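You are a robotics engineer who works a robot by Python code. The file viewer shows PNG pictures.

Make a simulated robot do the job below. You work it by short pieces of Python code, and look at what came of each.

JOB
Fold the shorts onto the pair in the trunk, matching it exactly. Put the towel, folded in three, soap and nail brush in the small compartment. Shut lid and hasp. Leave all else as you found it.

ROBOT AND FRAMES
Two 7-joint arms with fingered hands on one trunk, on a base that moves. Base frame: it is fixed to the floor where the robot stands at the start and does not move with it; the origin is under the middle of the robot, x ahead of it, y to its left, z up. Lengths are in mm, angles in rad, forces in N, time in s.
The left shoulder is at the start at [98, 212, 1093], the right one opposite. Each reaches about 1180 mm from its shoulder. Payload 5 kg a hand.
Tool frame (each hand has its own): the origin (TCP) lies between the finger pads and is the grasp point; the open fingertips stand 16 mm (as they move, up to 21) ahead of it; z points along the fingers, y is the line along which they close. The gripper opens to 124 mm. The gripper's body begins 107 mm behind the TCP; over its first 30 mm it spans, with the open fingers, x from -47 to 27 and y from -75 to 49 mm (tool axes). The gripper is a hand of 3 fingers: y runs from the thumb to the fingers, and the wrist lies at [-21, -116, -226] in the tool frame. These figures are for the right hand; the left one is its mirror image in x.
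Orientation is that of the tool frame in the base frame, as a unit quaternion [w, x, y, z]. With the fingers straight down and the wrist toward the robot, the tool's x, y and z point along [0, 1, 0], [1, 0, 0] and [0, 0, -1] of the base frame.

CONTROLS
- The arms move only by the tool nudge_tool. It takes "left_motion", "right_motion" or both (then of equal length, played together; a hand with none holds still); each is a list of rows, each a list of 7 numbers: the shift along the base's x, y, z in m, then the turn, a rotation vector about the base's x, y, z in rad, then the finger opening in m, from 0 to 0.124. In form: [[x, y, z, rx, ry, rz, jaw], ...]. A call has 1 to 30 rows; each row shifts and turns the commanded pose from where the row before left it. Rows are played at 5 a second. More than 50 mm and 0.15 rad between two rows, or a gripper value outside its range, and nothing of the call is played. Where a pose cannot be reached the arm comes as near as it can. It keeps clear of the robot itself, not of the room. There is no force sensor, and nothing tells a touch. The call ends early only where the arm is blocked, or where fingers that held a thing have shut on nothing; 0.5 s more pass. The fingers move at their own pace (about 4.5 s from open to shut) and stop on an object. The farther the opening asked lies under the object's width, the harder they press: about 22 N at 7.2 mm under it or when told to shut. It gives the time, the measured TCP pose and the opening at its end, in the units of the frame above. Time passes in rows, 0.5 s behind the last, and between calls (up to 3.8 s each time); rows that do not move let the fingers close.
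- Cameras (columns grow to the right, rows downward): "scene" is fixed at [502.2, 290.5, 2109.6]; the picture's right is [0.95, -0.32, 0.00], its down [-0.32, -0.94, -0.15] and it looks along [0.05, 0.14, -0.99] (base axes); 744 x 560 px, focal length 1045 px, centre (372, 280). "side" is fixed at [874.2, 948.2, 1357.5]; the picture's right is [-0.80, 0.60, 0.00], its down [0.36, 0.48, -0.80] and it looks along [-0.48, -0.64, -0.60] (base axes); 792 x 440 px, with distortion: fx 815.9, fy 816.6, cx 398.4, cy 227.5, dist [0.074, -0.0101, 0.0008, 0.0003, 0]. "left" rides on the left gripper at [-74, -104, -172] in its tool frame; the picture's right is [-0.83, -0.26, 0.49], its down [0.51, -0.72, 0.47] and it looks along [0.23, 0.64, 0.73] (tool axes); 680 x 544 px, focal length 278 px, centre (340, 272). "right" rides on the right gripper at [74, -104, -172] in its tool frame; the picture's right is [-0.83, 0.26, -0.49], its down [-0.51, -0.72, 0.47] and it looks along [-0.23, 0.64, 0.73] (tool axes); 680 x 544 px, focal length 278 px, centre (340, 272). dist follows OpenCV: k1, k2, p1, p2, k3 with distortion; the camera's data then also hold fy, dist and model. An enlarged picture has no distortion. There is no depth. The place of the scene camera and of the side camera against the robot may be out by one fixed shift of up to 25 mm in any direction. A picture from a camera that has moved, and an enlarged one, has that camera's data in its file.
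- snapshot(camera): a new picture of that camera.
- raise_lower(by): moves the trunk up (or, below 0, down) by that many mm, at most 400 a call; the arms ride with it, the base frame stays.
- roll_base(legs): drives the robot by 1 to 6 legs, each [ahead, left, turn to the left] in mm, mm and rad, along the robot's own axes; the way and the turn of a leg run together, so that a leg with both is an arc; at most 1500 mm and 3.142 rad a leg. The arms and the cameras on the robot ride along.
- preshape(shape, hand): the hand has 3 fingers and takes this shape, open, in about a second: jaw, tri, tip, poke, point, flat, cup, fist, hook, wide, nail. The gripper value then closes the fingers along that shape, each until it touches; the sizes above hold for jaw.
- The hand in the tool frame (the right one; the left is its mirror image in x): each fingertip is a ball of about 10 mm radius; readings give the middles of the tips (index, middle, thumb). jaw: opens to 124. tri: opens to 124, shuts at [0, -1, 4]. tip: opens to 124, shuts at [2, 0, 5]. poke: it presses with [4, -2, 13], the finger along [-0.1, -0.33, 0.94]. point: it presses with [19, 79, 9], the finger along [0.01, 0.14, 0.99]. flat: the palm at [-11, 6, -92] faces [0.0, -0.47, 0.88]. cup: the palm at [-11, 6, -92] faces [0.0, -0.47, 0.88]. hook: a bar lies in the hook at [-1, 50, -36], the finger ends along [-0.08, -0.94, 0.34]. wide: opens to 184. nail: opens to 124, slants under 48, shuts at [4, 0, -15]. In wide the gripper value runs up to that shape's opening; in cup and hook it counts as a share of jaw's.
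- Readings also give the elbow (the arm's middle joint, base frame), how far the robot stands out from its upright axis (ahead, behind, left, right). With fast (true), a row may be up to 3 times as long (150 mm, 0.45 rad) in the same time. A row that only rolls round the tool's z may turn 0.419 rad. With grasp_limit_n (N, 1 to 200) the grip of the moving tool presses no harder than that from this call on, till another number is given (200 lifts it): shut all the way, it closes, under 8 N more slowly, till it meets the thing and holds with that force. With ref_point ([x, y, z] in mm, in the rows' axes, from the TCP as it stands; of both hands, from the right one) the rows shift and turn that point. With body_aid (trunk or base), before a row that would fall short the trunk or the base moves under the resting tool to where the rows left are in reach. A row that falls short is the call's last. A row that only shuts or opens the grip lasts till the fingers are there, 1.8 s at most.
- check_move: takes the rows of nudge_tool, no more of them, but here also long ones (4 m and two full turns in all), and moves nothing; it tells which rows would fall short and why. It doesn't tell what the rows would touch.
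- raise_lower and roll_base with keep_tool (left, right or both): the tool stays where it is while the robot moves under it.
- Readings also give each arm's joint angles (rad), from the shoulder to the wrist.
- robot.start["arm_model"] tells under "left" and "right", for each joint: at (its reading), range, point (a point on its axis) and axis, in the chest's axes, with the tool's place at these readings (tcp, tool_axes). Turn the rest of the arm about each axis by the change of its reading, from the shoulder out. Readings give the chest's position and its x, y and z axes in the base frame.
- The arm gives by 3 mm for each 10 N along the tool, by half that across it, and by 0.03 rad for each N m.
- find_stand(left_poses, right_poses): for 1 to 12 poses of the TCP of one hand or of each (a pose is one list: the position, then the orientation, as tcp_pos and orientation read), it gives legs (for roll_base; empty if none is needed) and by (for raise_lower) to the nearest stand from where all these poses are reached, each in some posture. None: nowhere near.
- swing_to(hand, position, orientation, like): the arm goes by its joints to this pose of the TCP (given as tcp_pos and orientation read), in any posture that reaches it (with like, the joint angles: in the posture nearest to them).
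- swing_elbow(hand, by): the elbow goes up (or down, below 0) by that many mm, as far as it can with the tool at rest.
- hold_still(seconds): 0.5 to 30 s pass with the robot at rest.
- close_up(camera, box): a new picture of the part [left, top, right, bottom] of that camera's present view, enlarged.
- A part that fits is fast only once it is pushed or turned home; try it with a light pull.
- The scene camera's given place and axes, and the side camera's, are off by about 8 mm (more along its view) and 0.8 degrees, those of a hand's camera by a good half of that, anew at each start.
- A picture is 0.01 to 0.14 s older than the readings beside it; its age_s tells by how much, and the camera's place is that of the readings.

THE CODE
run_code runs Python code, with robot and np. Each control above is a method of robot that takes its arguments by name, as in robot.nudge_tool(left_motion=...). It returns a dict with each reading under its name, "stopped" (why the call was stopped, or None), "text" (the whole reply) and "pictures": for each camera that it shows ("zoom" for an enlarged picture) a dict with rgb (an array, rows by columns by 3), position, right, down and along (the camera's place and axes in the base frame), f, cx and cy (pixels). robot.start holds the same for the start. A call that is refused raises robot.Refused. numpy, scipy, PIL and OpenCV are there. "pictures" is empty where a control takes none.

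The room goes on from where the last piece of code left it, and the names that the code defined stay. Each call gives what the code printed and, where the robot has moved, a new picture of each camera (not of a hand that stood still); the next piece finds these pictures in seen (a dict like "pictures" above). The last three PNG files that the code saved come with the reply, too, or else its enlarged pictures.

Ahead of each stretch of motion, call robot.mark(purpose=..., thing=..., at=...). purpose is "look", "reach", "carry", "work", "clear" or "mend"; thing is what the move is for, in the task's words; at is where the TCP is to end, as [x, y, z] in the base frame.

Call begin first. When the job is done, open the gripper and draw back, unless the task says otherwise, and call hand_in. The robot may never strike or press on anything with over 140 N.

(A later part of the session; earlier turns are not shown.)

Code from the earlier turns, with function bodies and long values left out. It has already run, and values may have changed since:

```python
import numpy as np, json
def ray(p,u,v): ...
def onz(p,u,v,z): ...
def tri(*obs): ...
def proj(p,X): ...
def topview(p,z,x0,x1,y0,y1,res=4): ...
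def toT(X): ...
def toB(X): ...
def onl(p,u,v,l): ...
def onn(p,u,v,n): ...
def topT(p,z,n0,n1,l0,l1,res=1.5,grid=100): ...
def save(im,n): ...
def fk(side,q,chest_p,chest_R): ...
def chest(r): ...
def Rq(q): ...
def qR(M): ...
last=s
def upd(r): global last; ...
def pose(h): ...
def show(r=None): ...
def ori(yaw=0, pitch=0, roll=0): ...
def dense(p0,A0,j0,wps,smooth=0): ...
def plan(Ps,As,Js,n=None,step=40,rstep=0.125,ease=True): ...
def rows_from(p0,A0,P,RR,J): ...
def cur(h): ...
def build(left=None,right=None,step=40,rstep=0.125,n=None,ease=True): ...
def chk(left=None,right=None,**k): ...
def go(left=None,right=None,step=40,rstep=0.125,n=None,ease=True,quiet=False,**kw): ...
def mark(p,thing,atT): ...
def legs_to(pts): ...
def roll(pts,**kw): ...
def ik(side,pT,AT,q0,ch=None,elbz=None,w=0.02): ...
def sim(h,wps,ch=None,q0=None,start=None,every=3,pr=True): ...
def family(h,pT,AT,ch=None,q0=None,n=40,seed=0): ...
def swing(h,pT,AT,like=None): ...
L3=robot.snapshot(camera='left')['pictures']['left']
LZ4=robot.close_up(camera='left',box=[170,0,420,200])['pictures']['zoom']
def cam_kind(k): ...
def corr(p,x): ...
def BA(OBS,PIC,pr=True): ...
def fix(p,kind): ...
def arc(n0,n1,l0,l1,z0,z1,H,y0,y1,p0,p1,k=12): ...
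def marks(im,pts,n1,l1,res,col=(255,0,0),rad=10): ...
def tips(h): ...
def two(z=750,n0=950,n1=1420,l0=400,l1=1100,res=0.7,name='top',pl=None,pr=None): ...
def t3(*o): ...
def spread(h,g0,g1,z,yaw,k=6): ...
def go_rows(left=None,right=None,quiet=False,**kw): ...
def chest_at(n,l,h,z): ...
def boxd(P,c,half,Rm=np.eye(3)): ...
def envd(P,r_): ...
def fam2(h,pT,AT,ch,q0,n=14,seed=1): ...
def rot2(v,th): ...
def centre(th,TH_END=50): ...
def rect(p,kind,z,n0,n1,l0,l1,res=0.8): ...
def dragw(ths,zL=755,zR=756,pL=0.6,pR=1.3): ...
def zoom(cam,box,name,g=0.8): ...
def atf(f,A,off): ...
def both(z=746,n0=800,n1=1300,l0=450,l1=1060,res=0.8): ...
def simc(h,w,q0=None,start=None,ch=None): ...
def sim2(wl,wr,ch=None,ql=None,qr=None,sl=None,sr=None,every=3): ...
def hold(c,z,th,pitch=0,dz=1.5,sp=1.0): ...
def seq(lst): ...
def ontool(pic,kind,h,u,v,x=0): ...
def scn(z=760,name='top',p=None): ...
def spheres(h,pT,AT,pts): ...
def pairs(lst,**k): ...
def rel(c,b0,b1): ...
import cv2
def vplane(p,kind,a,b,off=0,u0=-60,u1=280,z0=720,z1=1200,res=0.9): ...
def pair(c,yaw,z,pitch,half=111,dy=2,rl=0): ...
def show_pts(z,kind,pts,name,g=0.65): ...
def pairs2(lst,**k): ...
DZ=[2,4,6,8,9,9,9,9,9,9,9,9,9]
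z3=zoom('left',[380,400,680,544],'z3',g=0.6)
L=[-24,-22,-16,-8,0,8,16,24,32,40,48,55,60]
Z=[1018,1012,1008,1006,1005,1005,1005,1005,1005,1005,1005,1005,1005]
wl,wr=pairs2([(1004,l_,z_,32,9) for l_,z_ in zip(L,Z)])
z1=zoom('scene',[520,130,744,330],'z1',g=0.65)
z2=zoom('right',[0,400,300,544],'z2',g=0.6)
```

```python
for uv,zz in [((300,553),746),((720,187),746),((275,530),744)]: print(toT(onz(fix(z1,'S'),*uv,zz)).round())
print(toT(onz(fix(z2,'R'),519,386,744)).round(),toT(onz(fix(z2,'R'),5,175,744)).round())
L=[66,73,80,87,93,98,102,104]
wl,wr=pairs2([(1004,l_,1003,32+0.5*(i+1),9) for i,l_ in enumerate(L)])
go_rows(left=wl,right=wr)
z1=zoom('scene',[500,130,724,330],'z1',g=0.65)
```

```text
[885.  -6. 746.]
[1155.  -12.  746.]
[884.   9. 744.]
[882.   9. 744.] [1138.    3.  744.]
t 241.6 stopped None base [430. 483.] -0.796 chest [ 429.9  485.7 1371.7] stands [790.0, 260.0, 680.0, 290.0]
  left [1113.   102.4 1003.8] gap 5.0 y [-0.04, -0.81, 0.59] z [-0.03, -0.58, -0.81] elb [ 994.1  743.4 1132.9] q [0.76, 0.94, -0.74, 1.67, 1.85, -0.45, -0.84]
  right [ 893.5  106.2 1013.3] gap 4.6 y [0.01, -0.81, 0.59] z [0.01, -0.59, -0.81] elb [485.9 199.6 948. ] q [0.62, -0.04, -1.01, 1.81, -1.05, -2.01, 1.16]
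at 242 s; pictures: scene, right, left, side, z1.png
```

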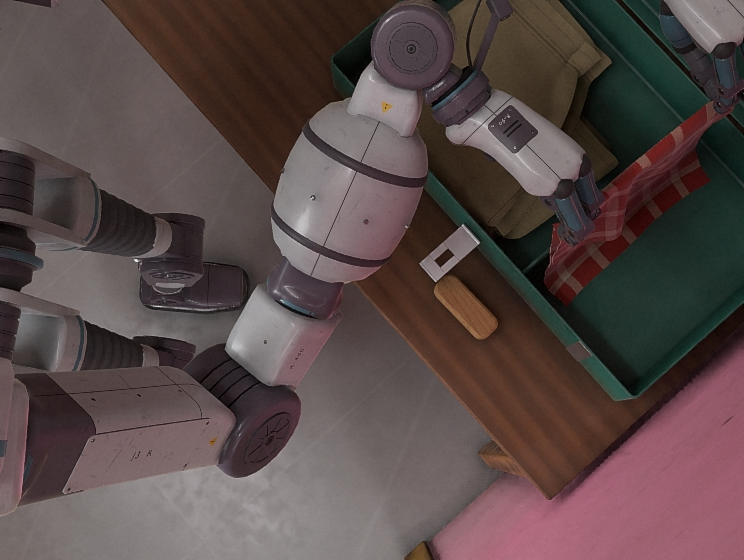

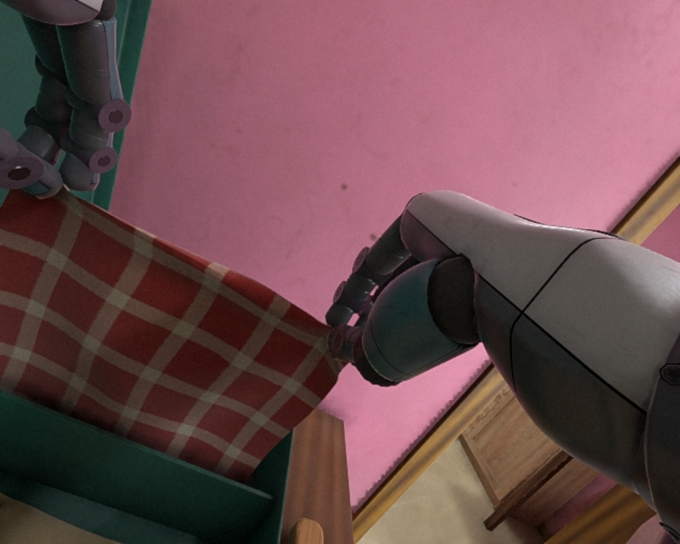

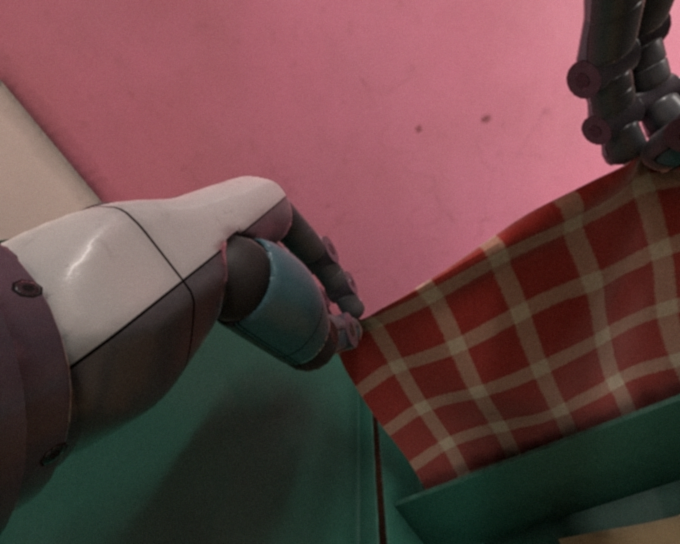

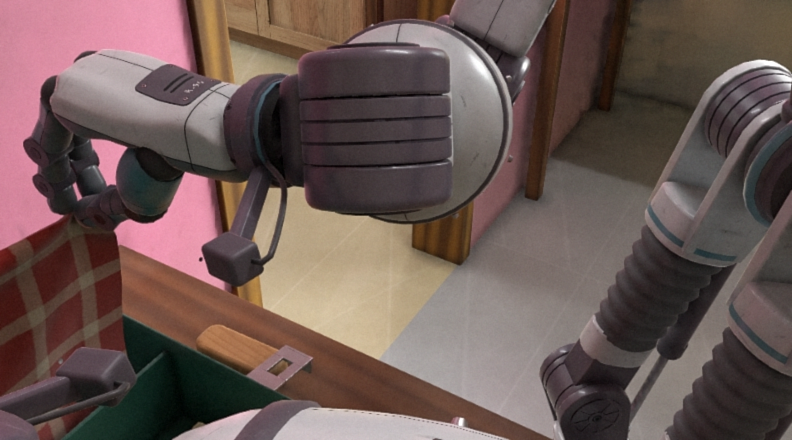

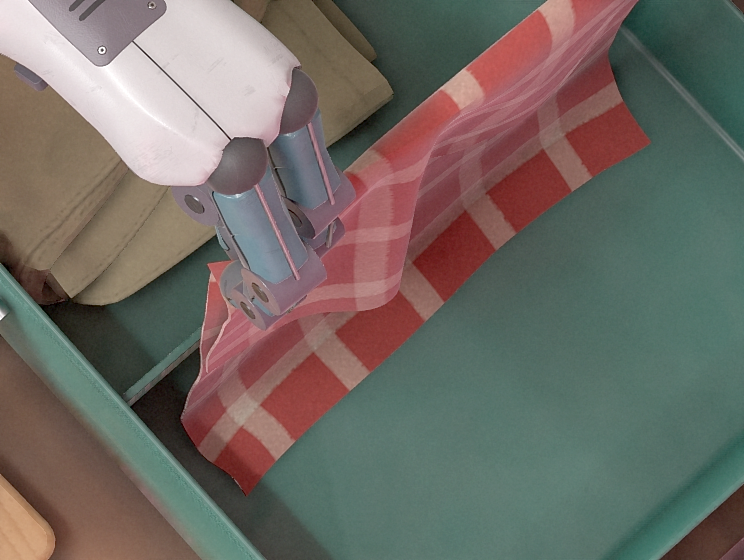

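```python
mark('mend','towel',[1004,98,1040])
wl,wr=pairs2([(1004,103,1012,36,9),(1004,101,1024,36,9),(1004,99,1034,36,9),(1004,98,1039,36,9)])
go_rows(left=wl,right=wr)
z1=zoom('scene',[500,130,724,330],'z1',g=0.65)
```

```text
t 243.1 stopped None base [430. 483.] -0.796 chest [ 429.8  486.2 1371.9] stands [800.0, 260.0, 680.0, 280.0]
  left [1112.6   97.  1039.2] gap 5.0 y [-0.04, -0.81, 0.59] z [-0.03, -0.58, -0.81] elb [1005.5  741.9 1151.1] q [0.82, 0.96, -0.76, 1.7, 1.8, -0.45, -0.74]
  right [ 893.8  100.3 1049.6] gap 4.6 y [0.01, -0.81, 0.59] z [0.01, -0.59, -0.81] elb [498.9 201.9 952.9] q [0.64, -0.07, -0.97, 1.85, -1.08, -2.01, 1.08]
at 243 s; pictures: scene, right, left, side, z1.png
```

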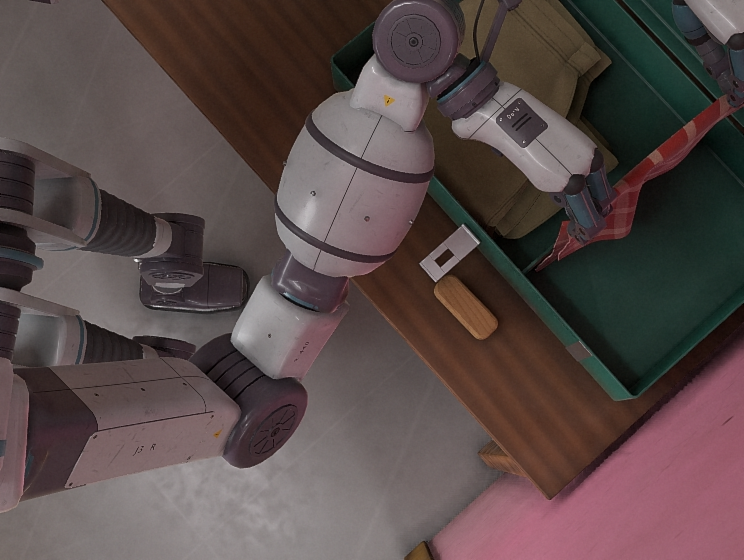

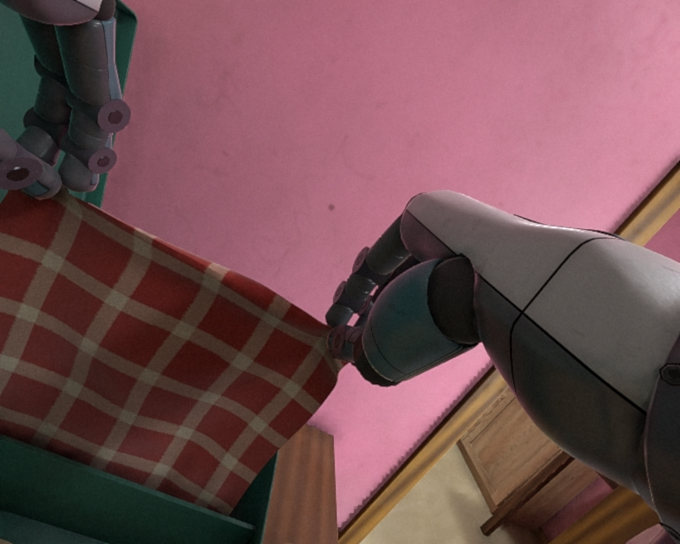

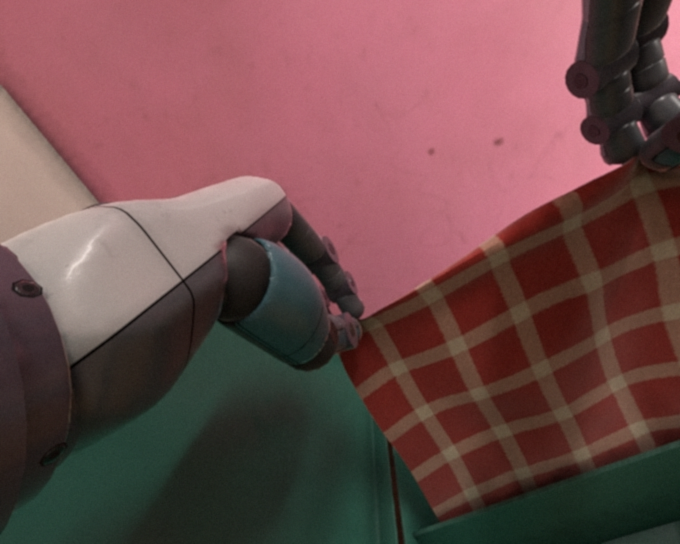

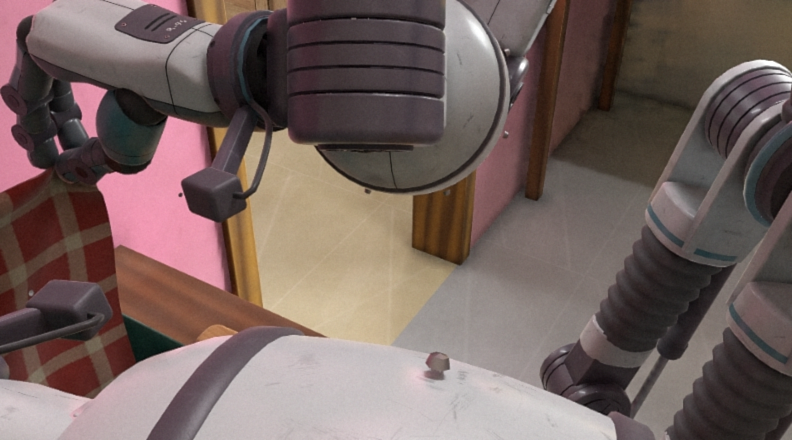

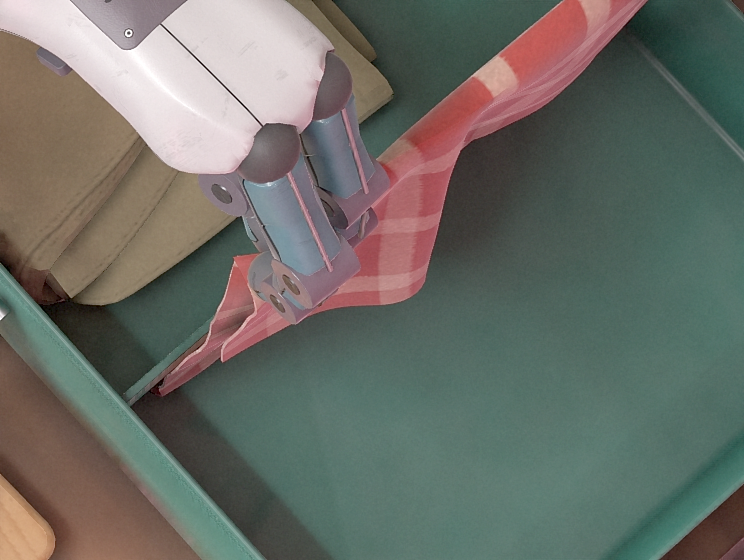

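```python
mark('work','towel',[1004,15,1004])
L=[94,88,82,75,68,61,54,47,40,34,28,22,15]
Z=[1036,1032,1029.5,1028,1026.5,1025.5,1024.5,1024,1023.5,1022,1018,1012,1004]
wl,wr=pairs2([(1005,l_,z_,36-0.4*i,9) for i,(l_,z_) in enumerate(zip(L,Z))])
go_rows(left=wl,right=wr)
z1=zoom('scene',[520,130,744,330],'z1',g=0.65)
z2=zoom('right',[0,400,300,544],'z2',g=0.6)
```

```text
t 246.4 stopped None base [430. 483.] -0.796 chest [ 429.7  485.4 1371.7] stands [860.0, 260.0, 630.0, 290.0]
  left [1114.5   13.1 1004.5] gap 5.0 y [-0.04, -0.85, 0.52] z [-0.03, -0.52, -0.85] elb [1015.8  651.6 1139. ] q [0.97, 0.8, -0.9, 1.53, 1.64, -0.5, -0.63]
  right [ 895.9   16.8 1014.1] gap 4.6 y [0.02, -0.85, 0.52] z [0.01, -0.52, -0.85] elb [476.1 184.3 948.1] q [0.62, -0.02, -0.81, 1.81, -0.94, -1.87, 1.1]
at 247 s; pictures: scene, right, left, side, z1.png, z2.png
```

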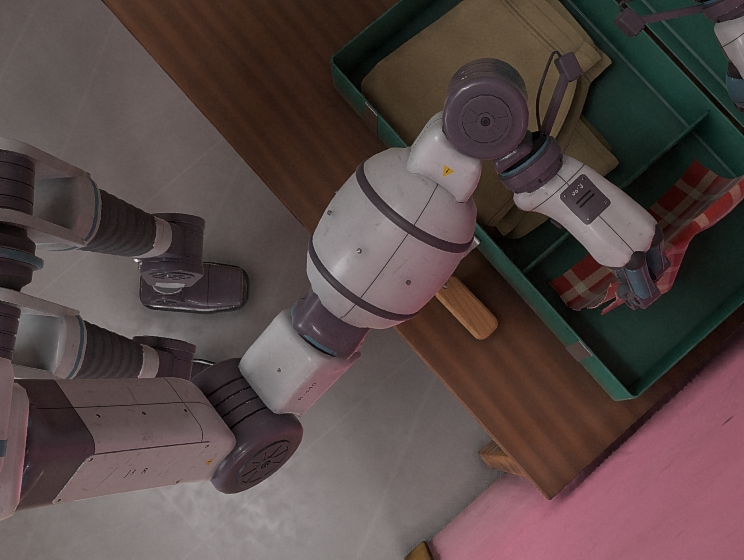

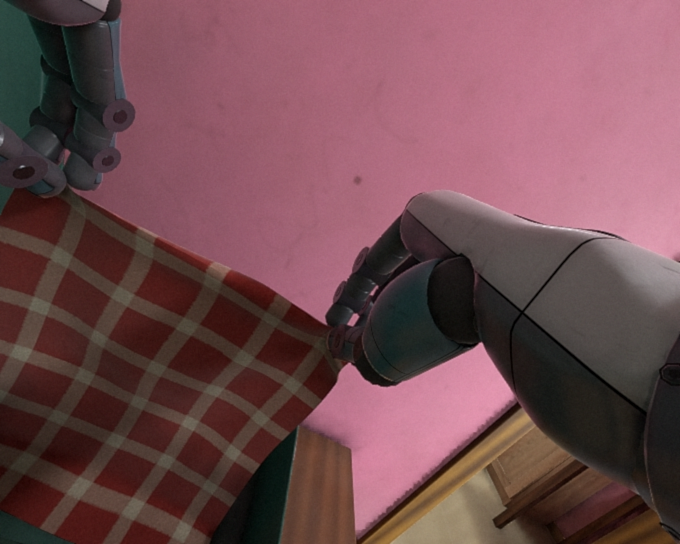

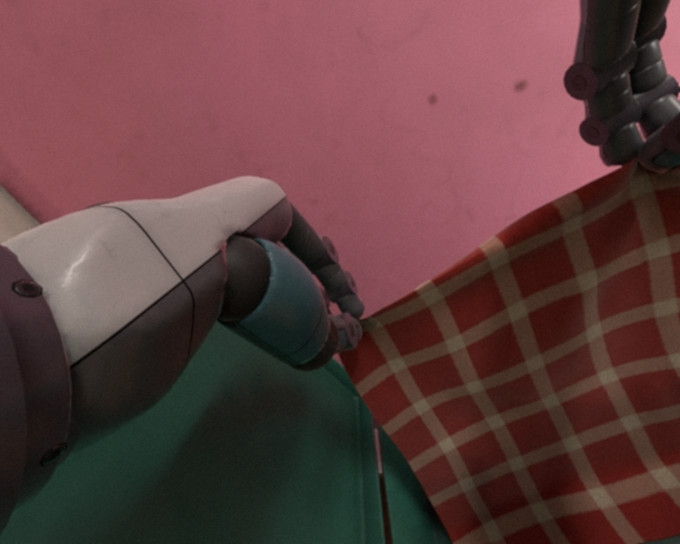

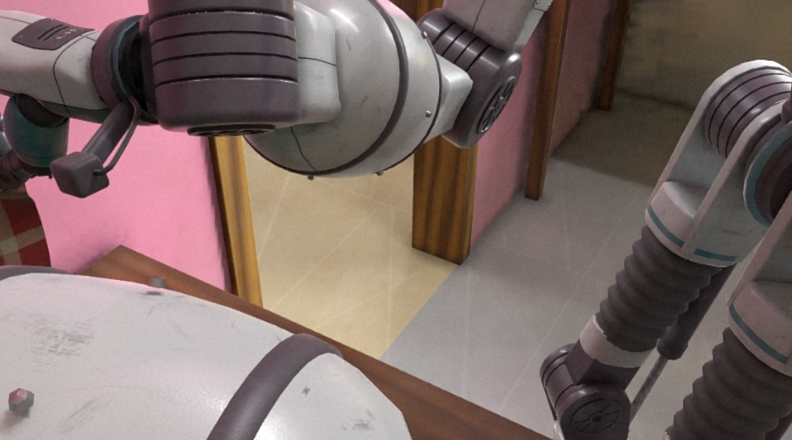

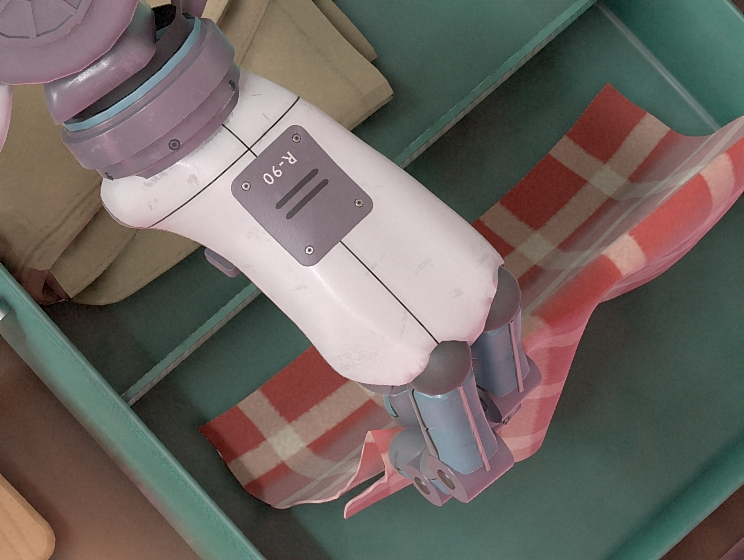

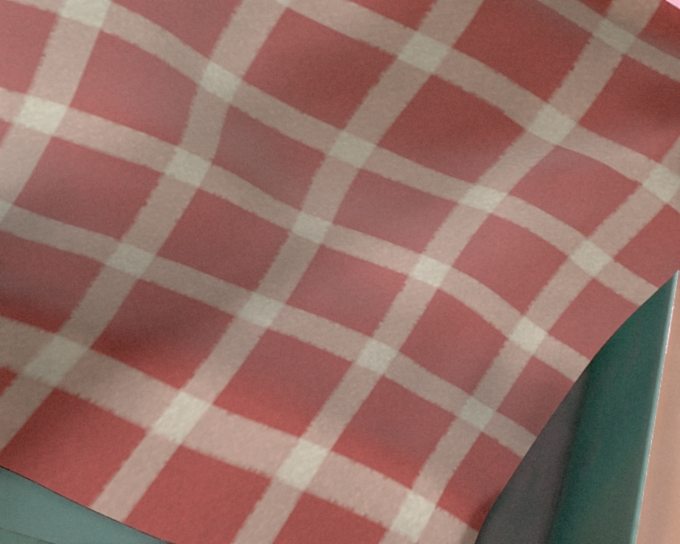

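```python
for uv,zz in [((199,430),745),((608,83),745)]: print(toT(onz(fix(z1,'S'),*uv,zz)).round())
mark('work','towel',[1008,-88,882])
path=[(1005,6,994,30.5),(1005,-5,981,30),(1006,-18,966,29),(1006,-32,950,28),(1007,-46,934,26.5),(1007,-59,919,25),(1008,-71,905,24),(1008,-81,892,23),(1008,-88,882,22)]
wl,wr=pairs2([(*p_,8) for p_ in path])
go_rows(left=wl,right=wr)
z4=robot.close_up(camera='scene',box=[540,130,744,400])['pictures']['zoom']
Lb=robot.snapshot(camera='left')['pictures']['left'];Rb=robot.snapshot(camera='right')['pictures']['right']
save(np.hstack([np.clip(255*(rect(p,k,745,830,1200,-130,130,0.6)/255.)**0.75,0,255).astype(np.uint8) for p,k in((z4,'S'),(Lb,'L'),(Rb,'R'))]),'top')
```

```text
[889.  68. 745.]
[1151.   60.  745.]
t 249.2 stopped None base [430. 483.] -0.796 chest [ 430.   485.6 1371.2] stands [940.0, 260.0, 510.0, 290.0]
  left [1116.7  -89.3  882.4] gap 5.0 y [-0.05, -0.92, 0.38] z [-0.02, -0.38, -0.92] elb [ 983.1  508.9 1108.1] q [1.06, 0.5, -0.98, 1.1, 1.57, -0.57, -0.74]
  right [898.  -85.9 891.3] gap 4.6 y [0.02, -0.93, 0.38] z [0.0, -0.38, -0.93] elb [449.6 165.3 943.2] q [0.6, 0.04, -0.64, 1.6, -0.73, -1.63, 1.21]
at 250 s; pictures: scene, right, left, side, top.png
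```

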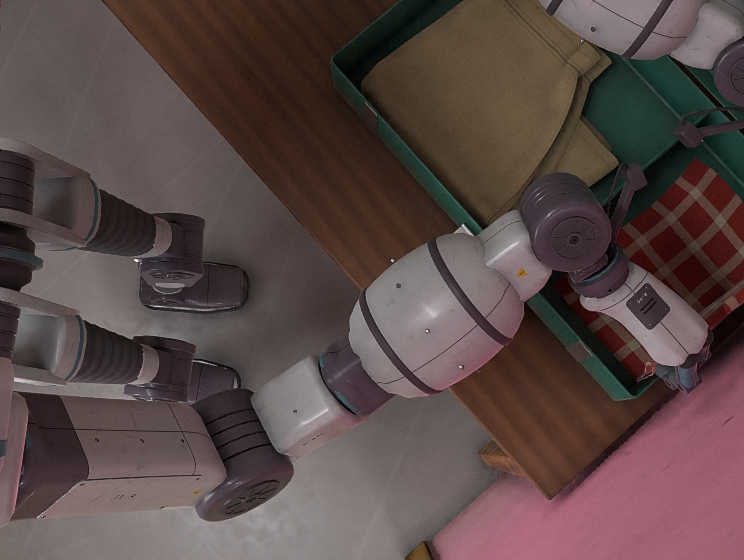

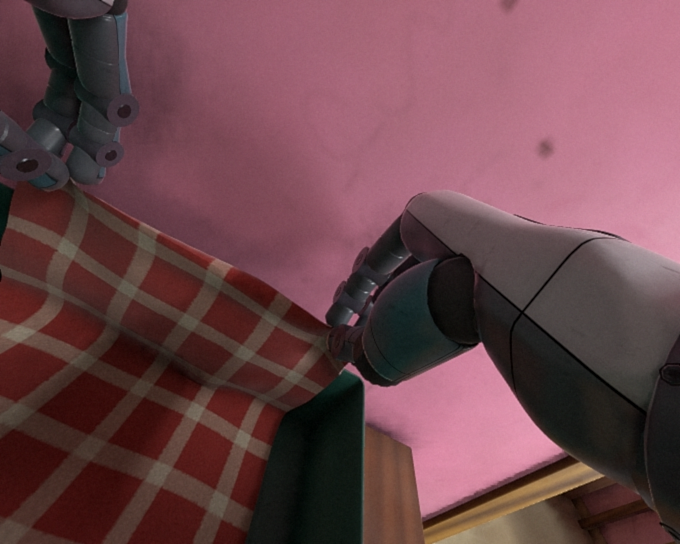

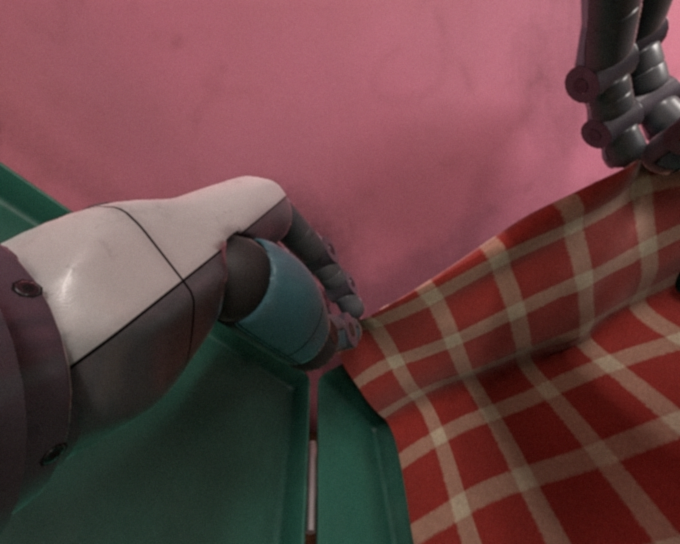

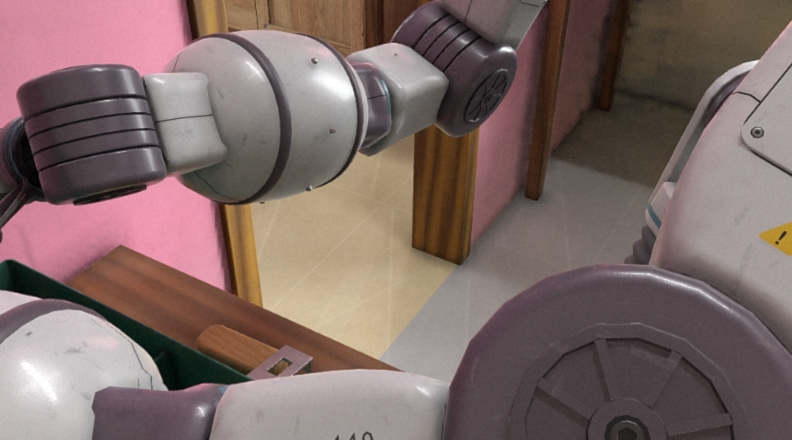

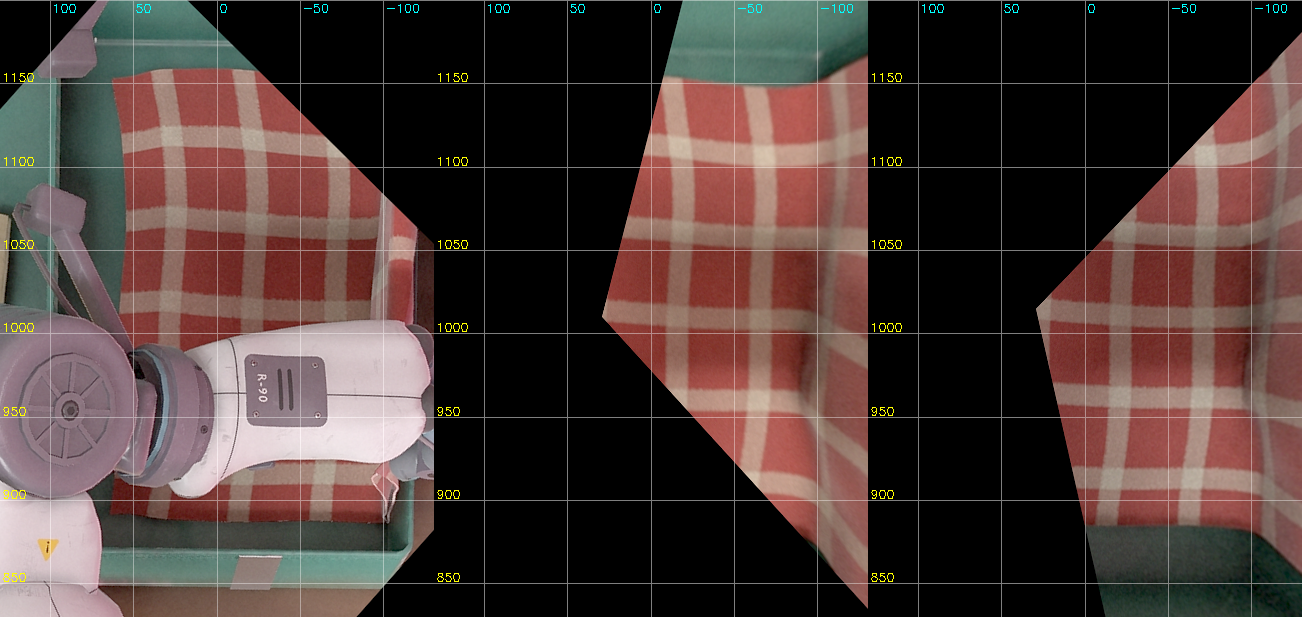

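```python
wl=[];wr=[]
TH_=[4,10,17,25,33,41,49,57,64,70,75,79]
for i,th in enumerate(TH_):
    t=th/79;r_=135-7*t;pit=22-28*min(1,t*1.1)
    for h,w,n_,dr,dz,yaw,rl in(('l',wl,1120,0,0,-92.7+2*t,2*t),('r',wr,899,8-3*t,1.3,-88.7,0)):
        a=np.radians(th)
        w.append(([n_,(-93 if h=='l' else -91)+(r_+dr)*np.sin(a),746+dz+(r_+dr)*np.cos(a)],ori(yaw,pit,rl)))
print(np.round([w[0] for w in wl]),np.round([w[0] for w in wr]))
sim2(wl,wr,every=1)
```

```text
[[1120.  -84.  880.]
 [1120.  -70.  878.]
 [1120.  -54.  874.]
 [1120.  -37.  866.]
 [1120.  -21.  857.]
 [1120.   -7.  845.]
 [1120.    6.  832.]
 [1120.   16.  817.]
 [1120.   23.  803.]
 [1120.   28.  790.]
 [1120.   31.  779.]
 [1120.   33.  770.]] [[899. -81. 889.]
 [899. -66. 887.]
 [899. -50. 882.]
 [899. -32. 874.]
 [899. -15. 864.]
 [899.  -1. 851.]
 [899.  12. 837.]
 [899.  23. 821.]
 [899.  30. 806.]
 [899.  35. 793.]
 [899.  38. 782.]
 [899.  40. 773.]]
0 err 0.0 0.0 arms 35 L {'lid': 20, 'rightw': 30} [ 991.  517. 1116.] [1.08, 0.52, -1.02, 1.13, 1.5, -0.59, -0.64] R {'rightw': 33} [452. 173. 941.] [0.59, 0.02, -0.63, 1.61, -0.69, -1.65, 1.19]
1 err 0.0 0.0 arms 32 L {'lid': 25} [1002.  536. 1126.] [1.09, 0.57, -1.07, 1.19, 1.4, -0.65, -0.5] R {} [457. 194. 936.] [0.56, -0.01, -0.61, 1.63, -0.64, -1.7, 1.17]
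2 err 0.0 0.0 arms 29 L {'lid': 27, 'trunk': 32} [1007.  546. 1132.] [1.1, 0.6, -1.11, 1.22, 1.33, -0.71, -0.41] R {'trunk': 39} [459. 213. 932.] [0.53, -0.05, -0.59, 1.63, -0.59, -1.72, 1.17]
3 err 0.0 0.0 arms 26 L {'lid': 27, 'trunk': 9} [1007.  545. 1133.] [1.1, 0.6, -1.16, 1.21, 1.28, -0.77, -0.36] R {'trunk': 14} [459. 230. 928.] [0.5, -0.07, -0.55, 1.61, -0.53, -1.72, 1.17]
4 err 0.0 0.0 arms 24 L {'lid': 26, 'trunk': -28} [1003.  531. 1131.] [1.11, 0.57, -1.2, 1.15, 1.24, -0.83, -0.34] R {'trunk': -25} [459. 242. 926.] [0.48, -0.09, -0.51, 1.56, -0.46, -1.69, 1.17]
5 err 0.0 0.0 arms 23 L {'lid': 23, 'trunk': -46} [ 999.  529. 1125.] [1.1, 0.56, -1.21, 1.13, 1.23, -0.81, -0.35] R {'trunk': -44} [456. 246. 924.] [0.47, -0.1, -0.51, 1.54, -0.45, -1.66, 1.19]
at 250 s; pictures: none, as the robot has not moved
```

```python
mark('work','towel',[1010,36,772])
go_rows(left=wl[:9],right=wr[:9])
def look3(z=750,res=0.6):
    z4=robot.close_up(camera='scene',box=[540,130,744,400])['pictures']['zoom']
    Lb=robot.snapshot(camera='left')['pictures']['left'];Rb=robot.snapshot(camera='right')['pictures']['right']
    save(np.hstack([np.clip(255*(rect(p,k,z,830,1200,-130,130,res)/255.)**0.75,0,255).astype(np.uint8) for p,k in((z4,'S'),(Lb,'L'),(Rb,'R'))]),'top')
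    return z4,Lb,Rb
_=look3()
```

```text
t 251.8 stopped None base [430. 483.] -0.796 chest [ 430.2  486.4 1371.9] stands [870.0, 260.0, 540.0, 290.0]
  left [1118.8   24.   803.1] gap 4.3 y [-0.02, -1.0, -0.05] z [0.03, 0.05, -1.0] elb [1008.   539.4 1137.8] q [1.12, 0.6, -1.21, 1.18, 1.27, -0.79, -0.34]
  right [900.5  31.5 807.5] gap 4.6 y [0.02, -1.0, -0.04] z [-0.0, 0.04, -1.0] elb [450.9 196.3 934. ] q [0.55, -0.01, -0.64, 1.58, -0.38, -1.75, 1.28]
at 252 s; pictures: scene, right, left, side, top.png
```

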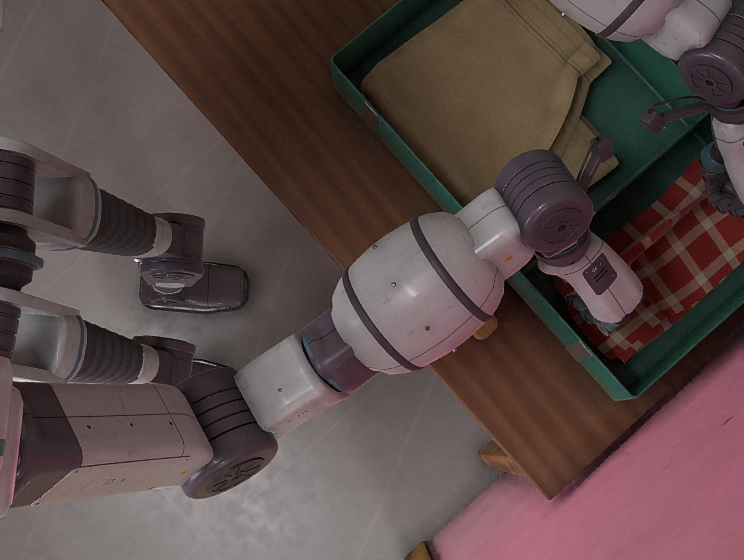

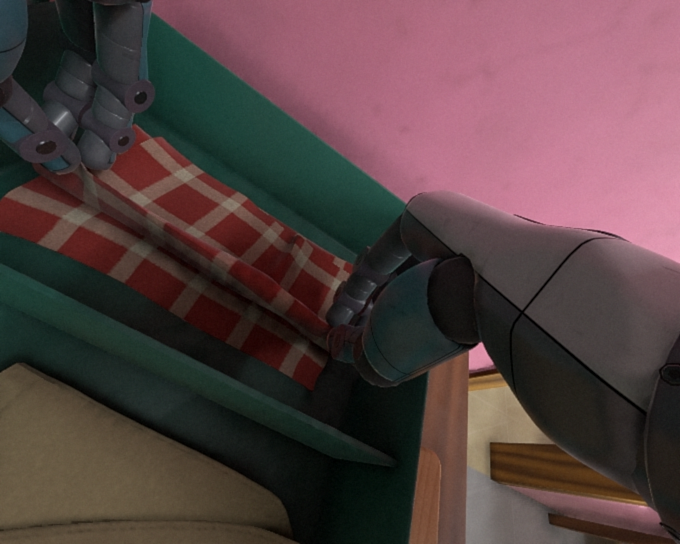

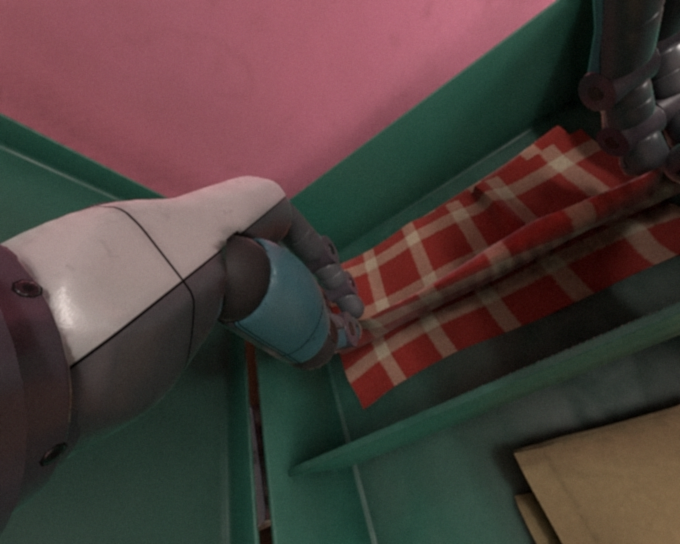

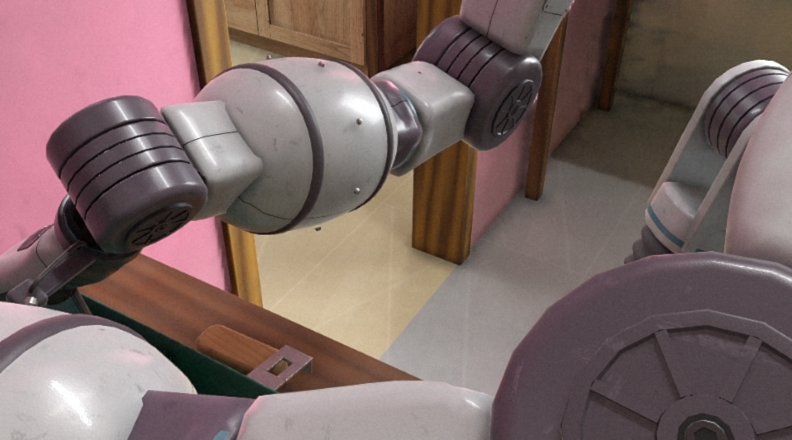

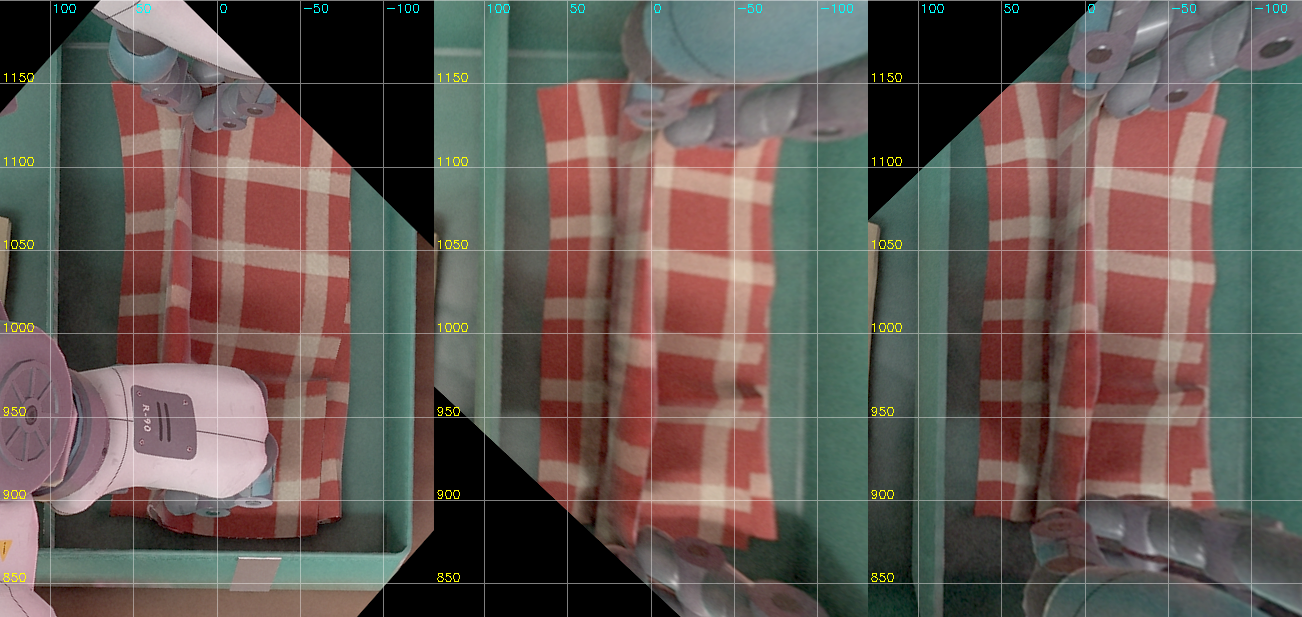

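```python
z1=zoom('scene',[560,260,720,380],'z1',g=0.65)
z2=zoom('right',[60,100,380,356],'z2',g=0.65)
z3=zoom('left',[340,100,660,356],'z3',g=0.65)
```

```text
at 252 s; pictures: z1.png, z2.png, z3.png
```

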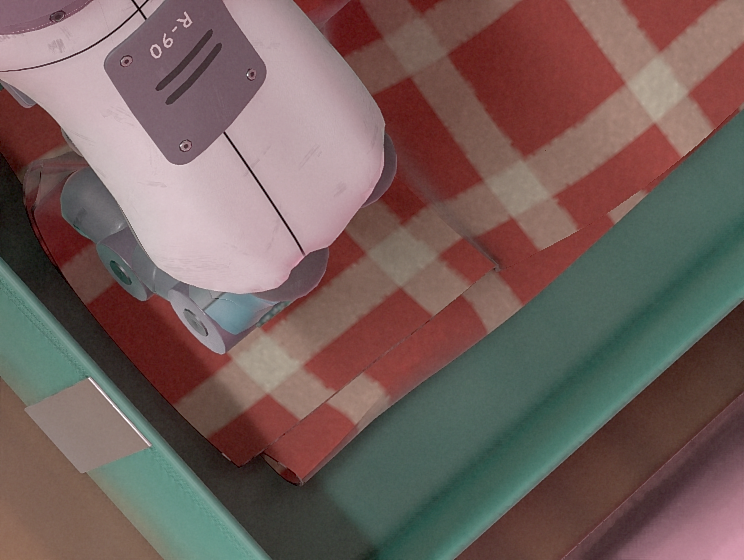

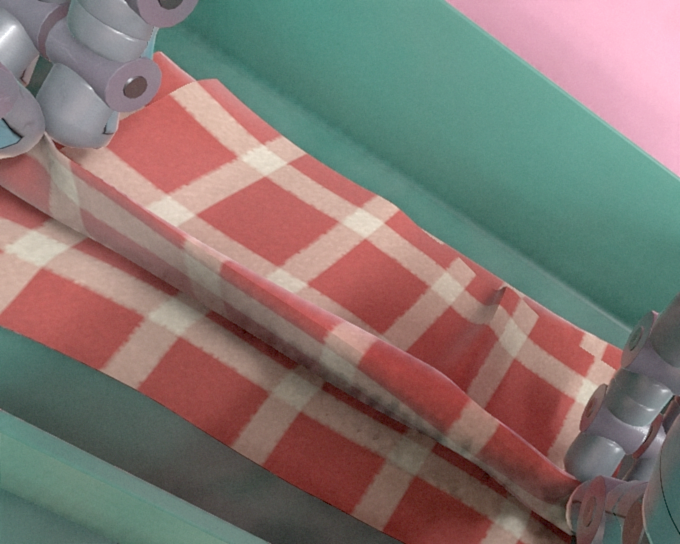

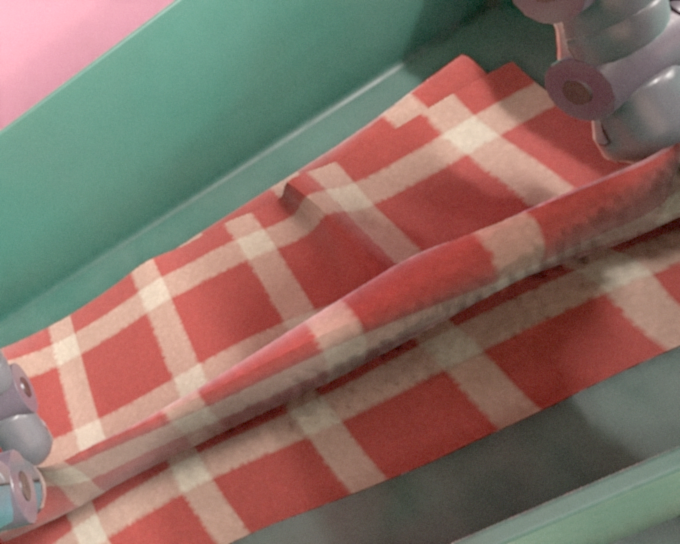

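```python
AL=ori(-90.7,-7,2);AR=ori(-88.7,-8)
go_rows(left=[([1120,29,792],ori(-91,-5,2)),([1120,34,781],AL),([1120,37,773],AL)],
        right=[([899,35,796],ori(-88.7,-6)),([899,39,785],AR),([899,42,776],AR)],quiet=True)
mark('clear','towel',[1010,30,830])
go_rows(left=[([1120,38,773],AL,9),([1120,38,774],AL,14),([1120,38,779],AL,16),([1120,38,790],AL,16),([1120,36,808],AL,16),([1120,32,830],AL,16)],
        right=[([899,42,776],AR,9),([899,42,777],AR,14),([899,42,782],AR,16),([899,42,793],AR,16),([899,40,811],AR,16),([899,36,833],AR,16)])
_=look3(752)
```

```text
t 255.8 stopped None base [430. 483.] -0.796 chest [ 430.2  486.  1371.8] stands [870.0, 260.0, 550.0, 290.0]
  left [1121.6   32.2  831.2] gap 15.2 y [-0.01, -0.99, -0.12] z [0.03, 0.12, -0.99] elb [1017.4  538.7 1156.1] q [1.17, 0.61, -1.23, 1.23, 1.24, -0.89, -0.27]
  right [900.6  37.3 832.9] gap 15.0 y [0.02, -0.99, -0.13] z [-0.0, 0.13, -0.99] elb [461.3 195.2 938.9] q [0.56, -0.02, -0.59, 1.62, -0.31, -1.82, 1.23]
at 256 s; pictures: scene, right, left, side, top.png
```

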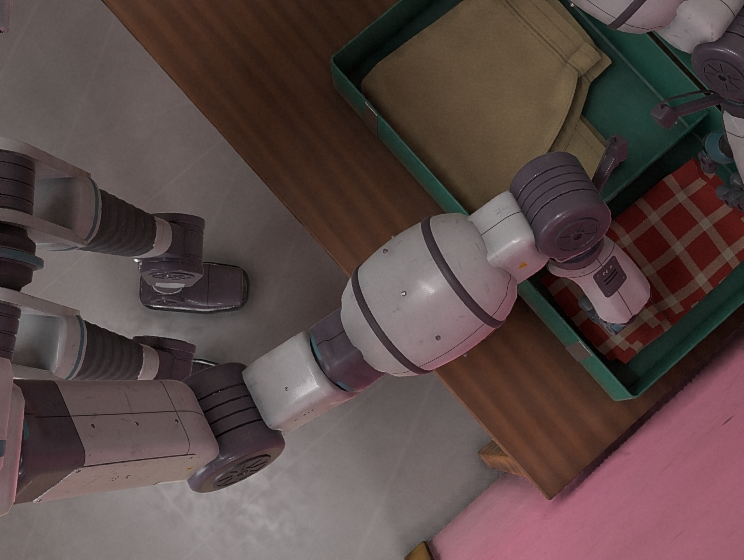

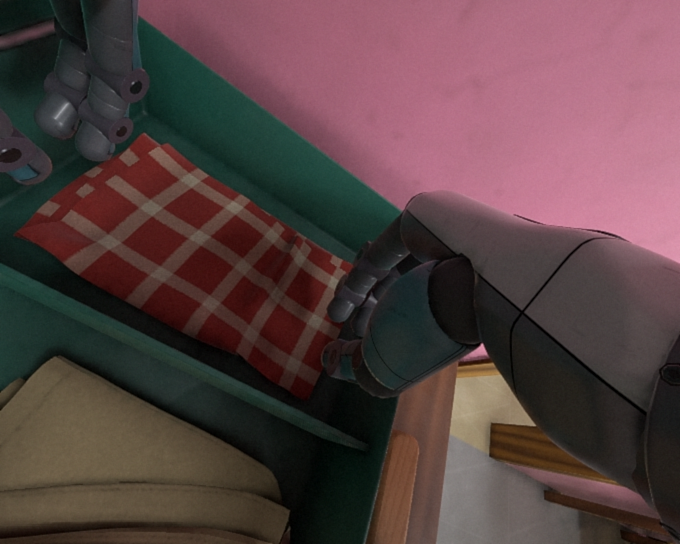

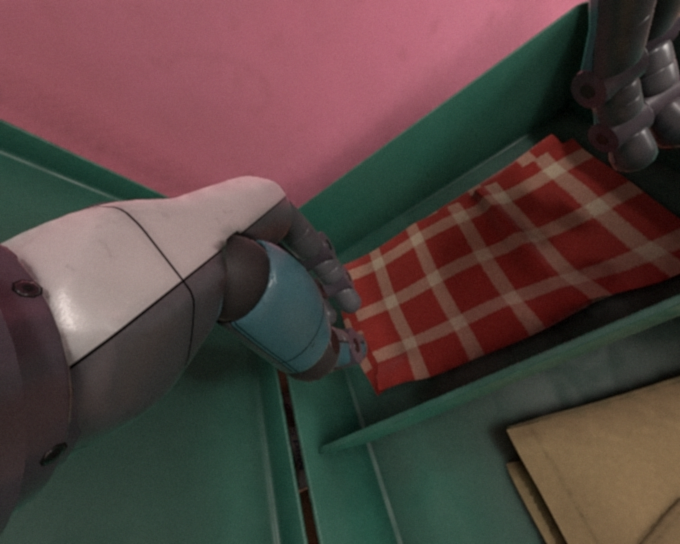

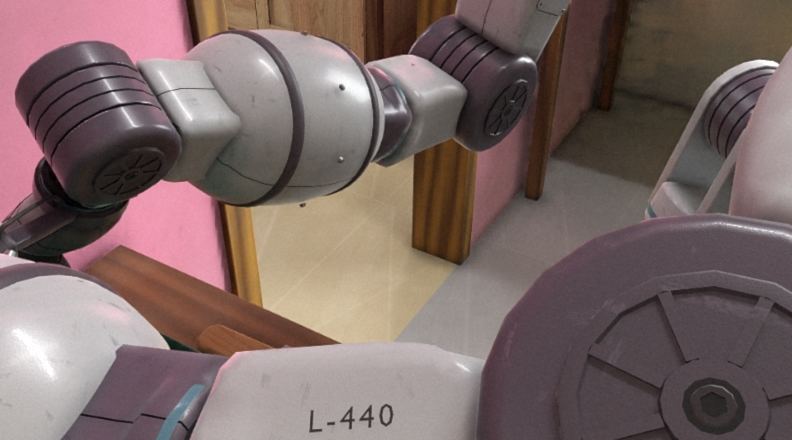

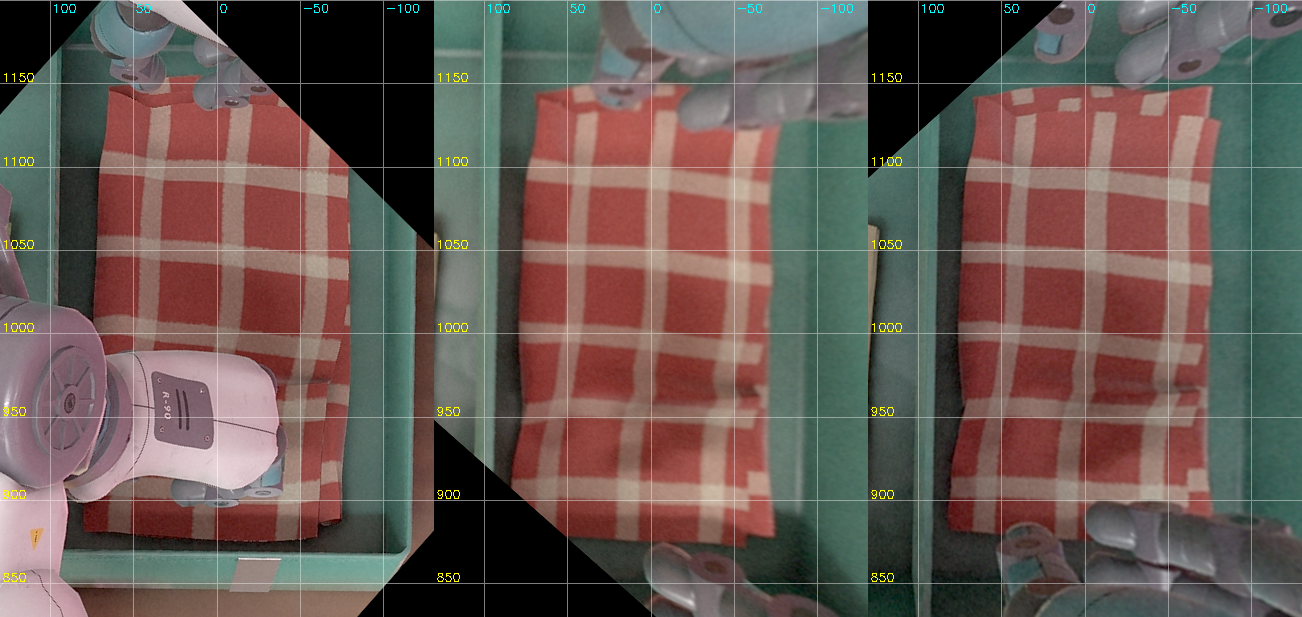

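```python
z1=zoom('left',[220,370,400,544],'z1',g=0.6)
z2=zoom('scene',[600,0,744,140],'z2',g=0.6)
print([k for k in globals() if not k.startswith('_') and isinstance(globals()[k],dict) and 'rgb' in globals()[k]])
print(np.round(toT(np.array(fk('left',np.array(last['left_joint angles']),*chest(last))[2])),0))
import os;print(sorted(os.listdir('.')))
```

```text
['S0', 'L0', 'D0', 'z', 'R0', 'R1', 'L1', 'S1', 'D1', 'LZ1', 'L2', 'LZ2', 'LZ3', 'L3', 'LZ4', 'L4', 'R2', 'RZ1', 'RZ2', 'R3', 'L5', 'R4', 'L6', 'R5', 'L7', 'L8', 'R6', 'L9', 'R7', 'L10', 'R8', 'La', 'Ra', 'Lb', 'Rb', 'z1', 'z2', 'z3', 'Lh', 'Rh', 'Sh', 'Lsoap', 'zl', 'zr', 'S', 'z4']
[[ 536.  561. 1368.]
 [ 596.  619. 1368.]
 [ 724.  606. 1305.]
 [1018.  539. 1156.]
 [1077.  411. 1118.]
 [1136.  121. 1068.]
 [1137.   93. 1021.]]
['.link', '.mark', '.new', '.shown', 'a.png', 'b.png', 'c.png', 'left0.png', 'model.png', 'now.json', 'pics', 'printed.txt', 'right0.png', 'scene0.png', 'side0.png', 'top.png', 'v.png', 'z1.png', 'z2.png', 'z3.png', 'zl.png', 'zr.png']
at 256 s; pictures: z1.png, z2.png
```

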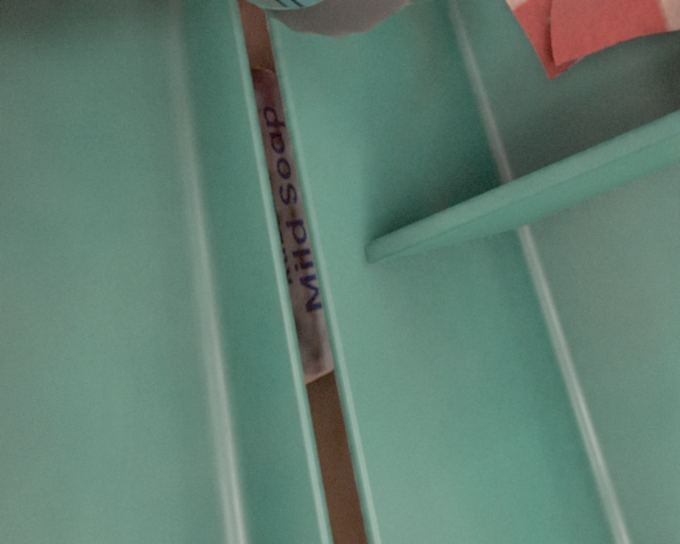

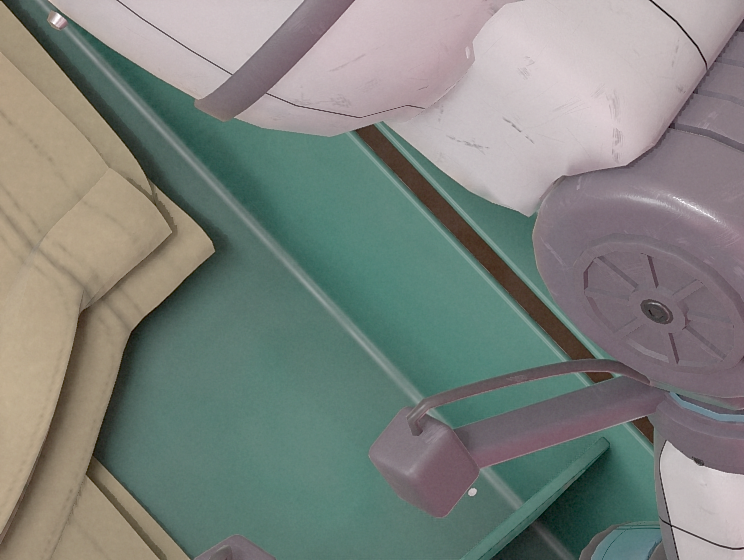

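```python
for uv in [(262,70),(320,378)]: print(toT(onz(fix(z1,'L'),*uv,765)).round())
for k in ['L0','R0','L1','R1','L2','L3','L4','R2','R3','L5','R4','L6','R5','L7','L8','R6','L9','R7','L10','R8','La','Ra','Lh','Rh','Lsoap','LZ1','LZ2','LZ3','LZ4','RZ1','RZ2']:
    p=globals()[k];uv=proj(fix(p,k[0]),toB(np.array([1265,300,1195.])))
    dep=(toB(np.array([1265,300,1195.]))-np.array(p['position']))@np.array(p['along'])
    if dep>0 and 0<uv[0]<p['rgb'].shape[1] and 0<uv[1]<p['rgb'].shape[0]: print(k,np.round(uv),round(dep),p['f'],toT(p['position']).round())
```

```text
[1234.   31.  765.]
[1236.  116.  765.]
L3 [231.  61.] 539 278.5 [ 574.  481. 1186.]
L4 [294.   3.] 563 278.5 [ 559.  662. 1186.]
LZ4 [167. 165.] 539 757.5 [ 574.  481. 1186.]
at 256 s; pictures: none, as the robot has not moved
```

```python
save(np.clip(255*(LZ4['rgb']/255.)**0.7*1.1,0,255).astype(np.uint8),'a')
save(np.clip(255*(L3['rgb']/255.)**0.7*1.1,0,255).astype(np.uint8),'b')
save(cv2.resize(np.clip(255*(LZ4['rgb'][90:290,40:400]/255.)**0.7*1.1,0,255).astype(np.uint8),None,fx=3,fy=3,interpolation=cv2.INTER_CUBIC),'c')
```

```text
at 256 s; pictures: a.png, b.png, c.png
```

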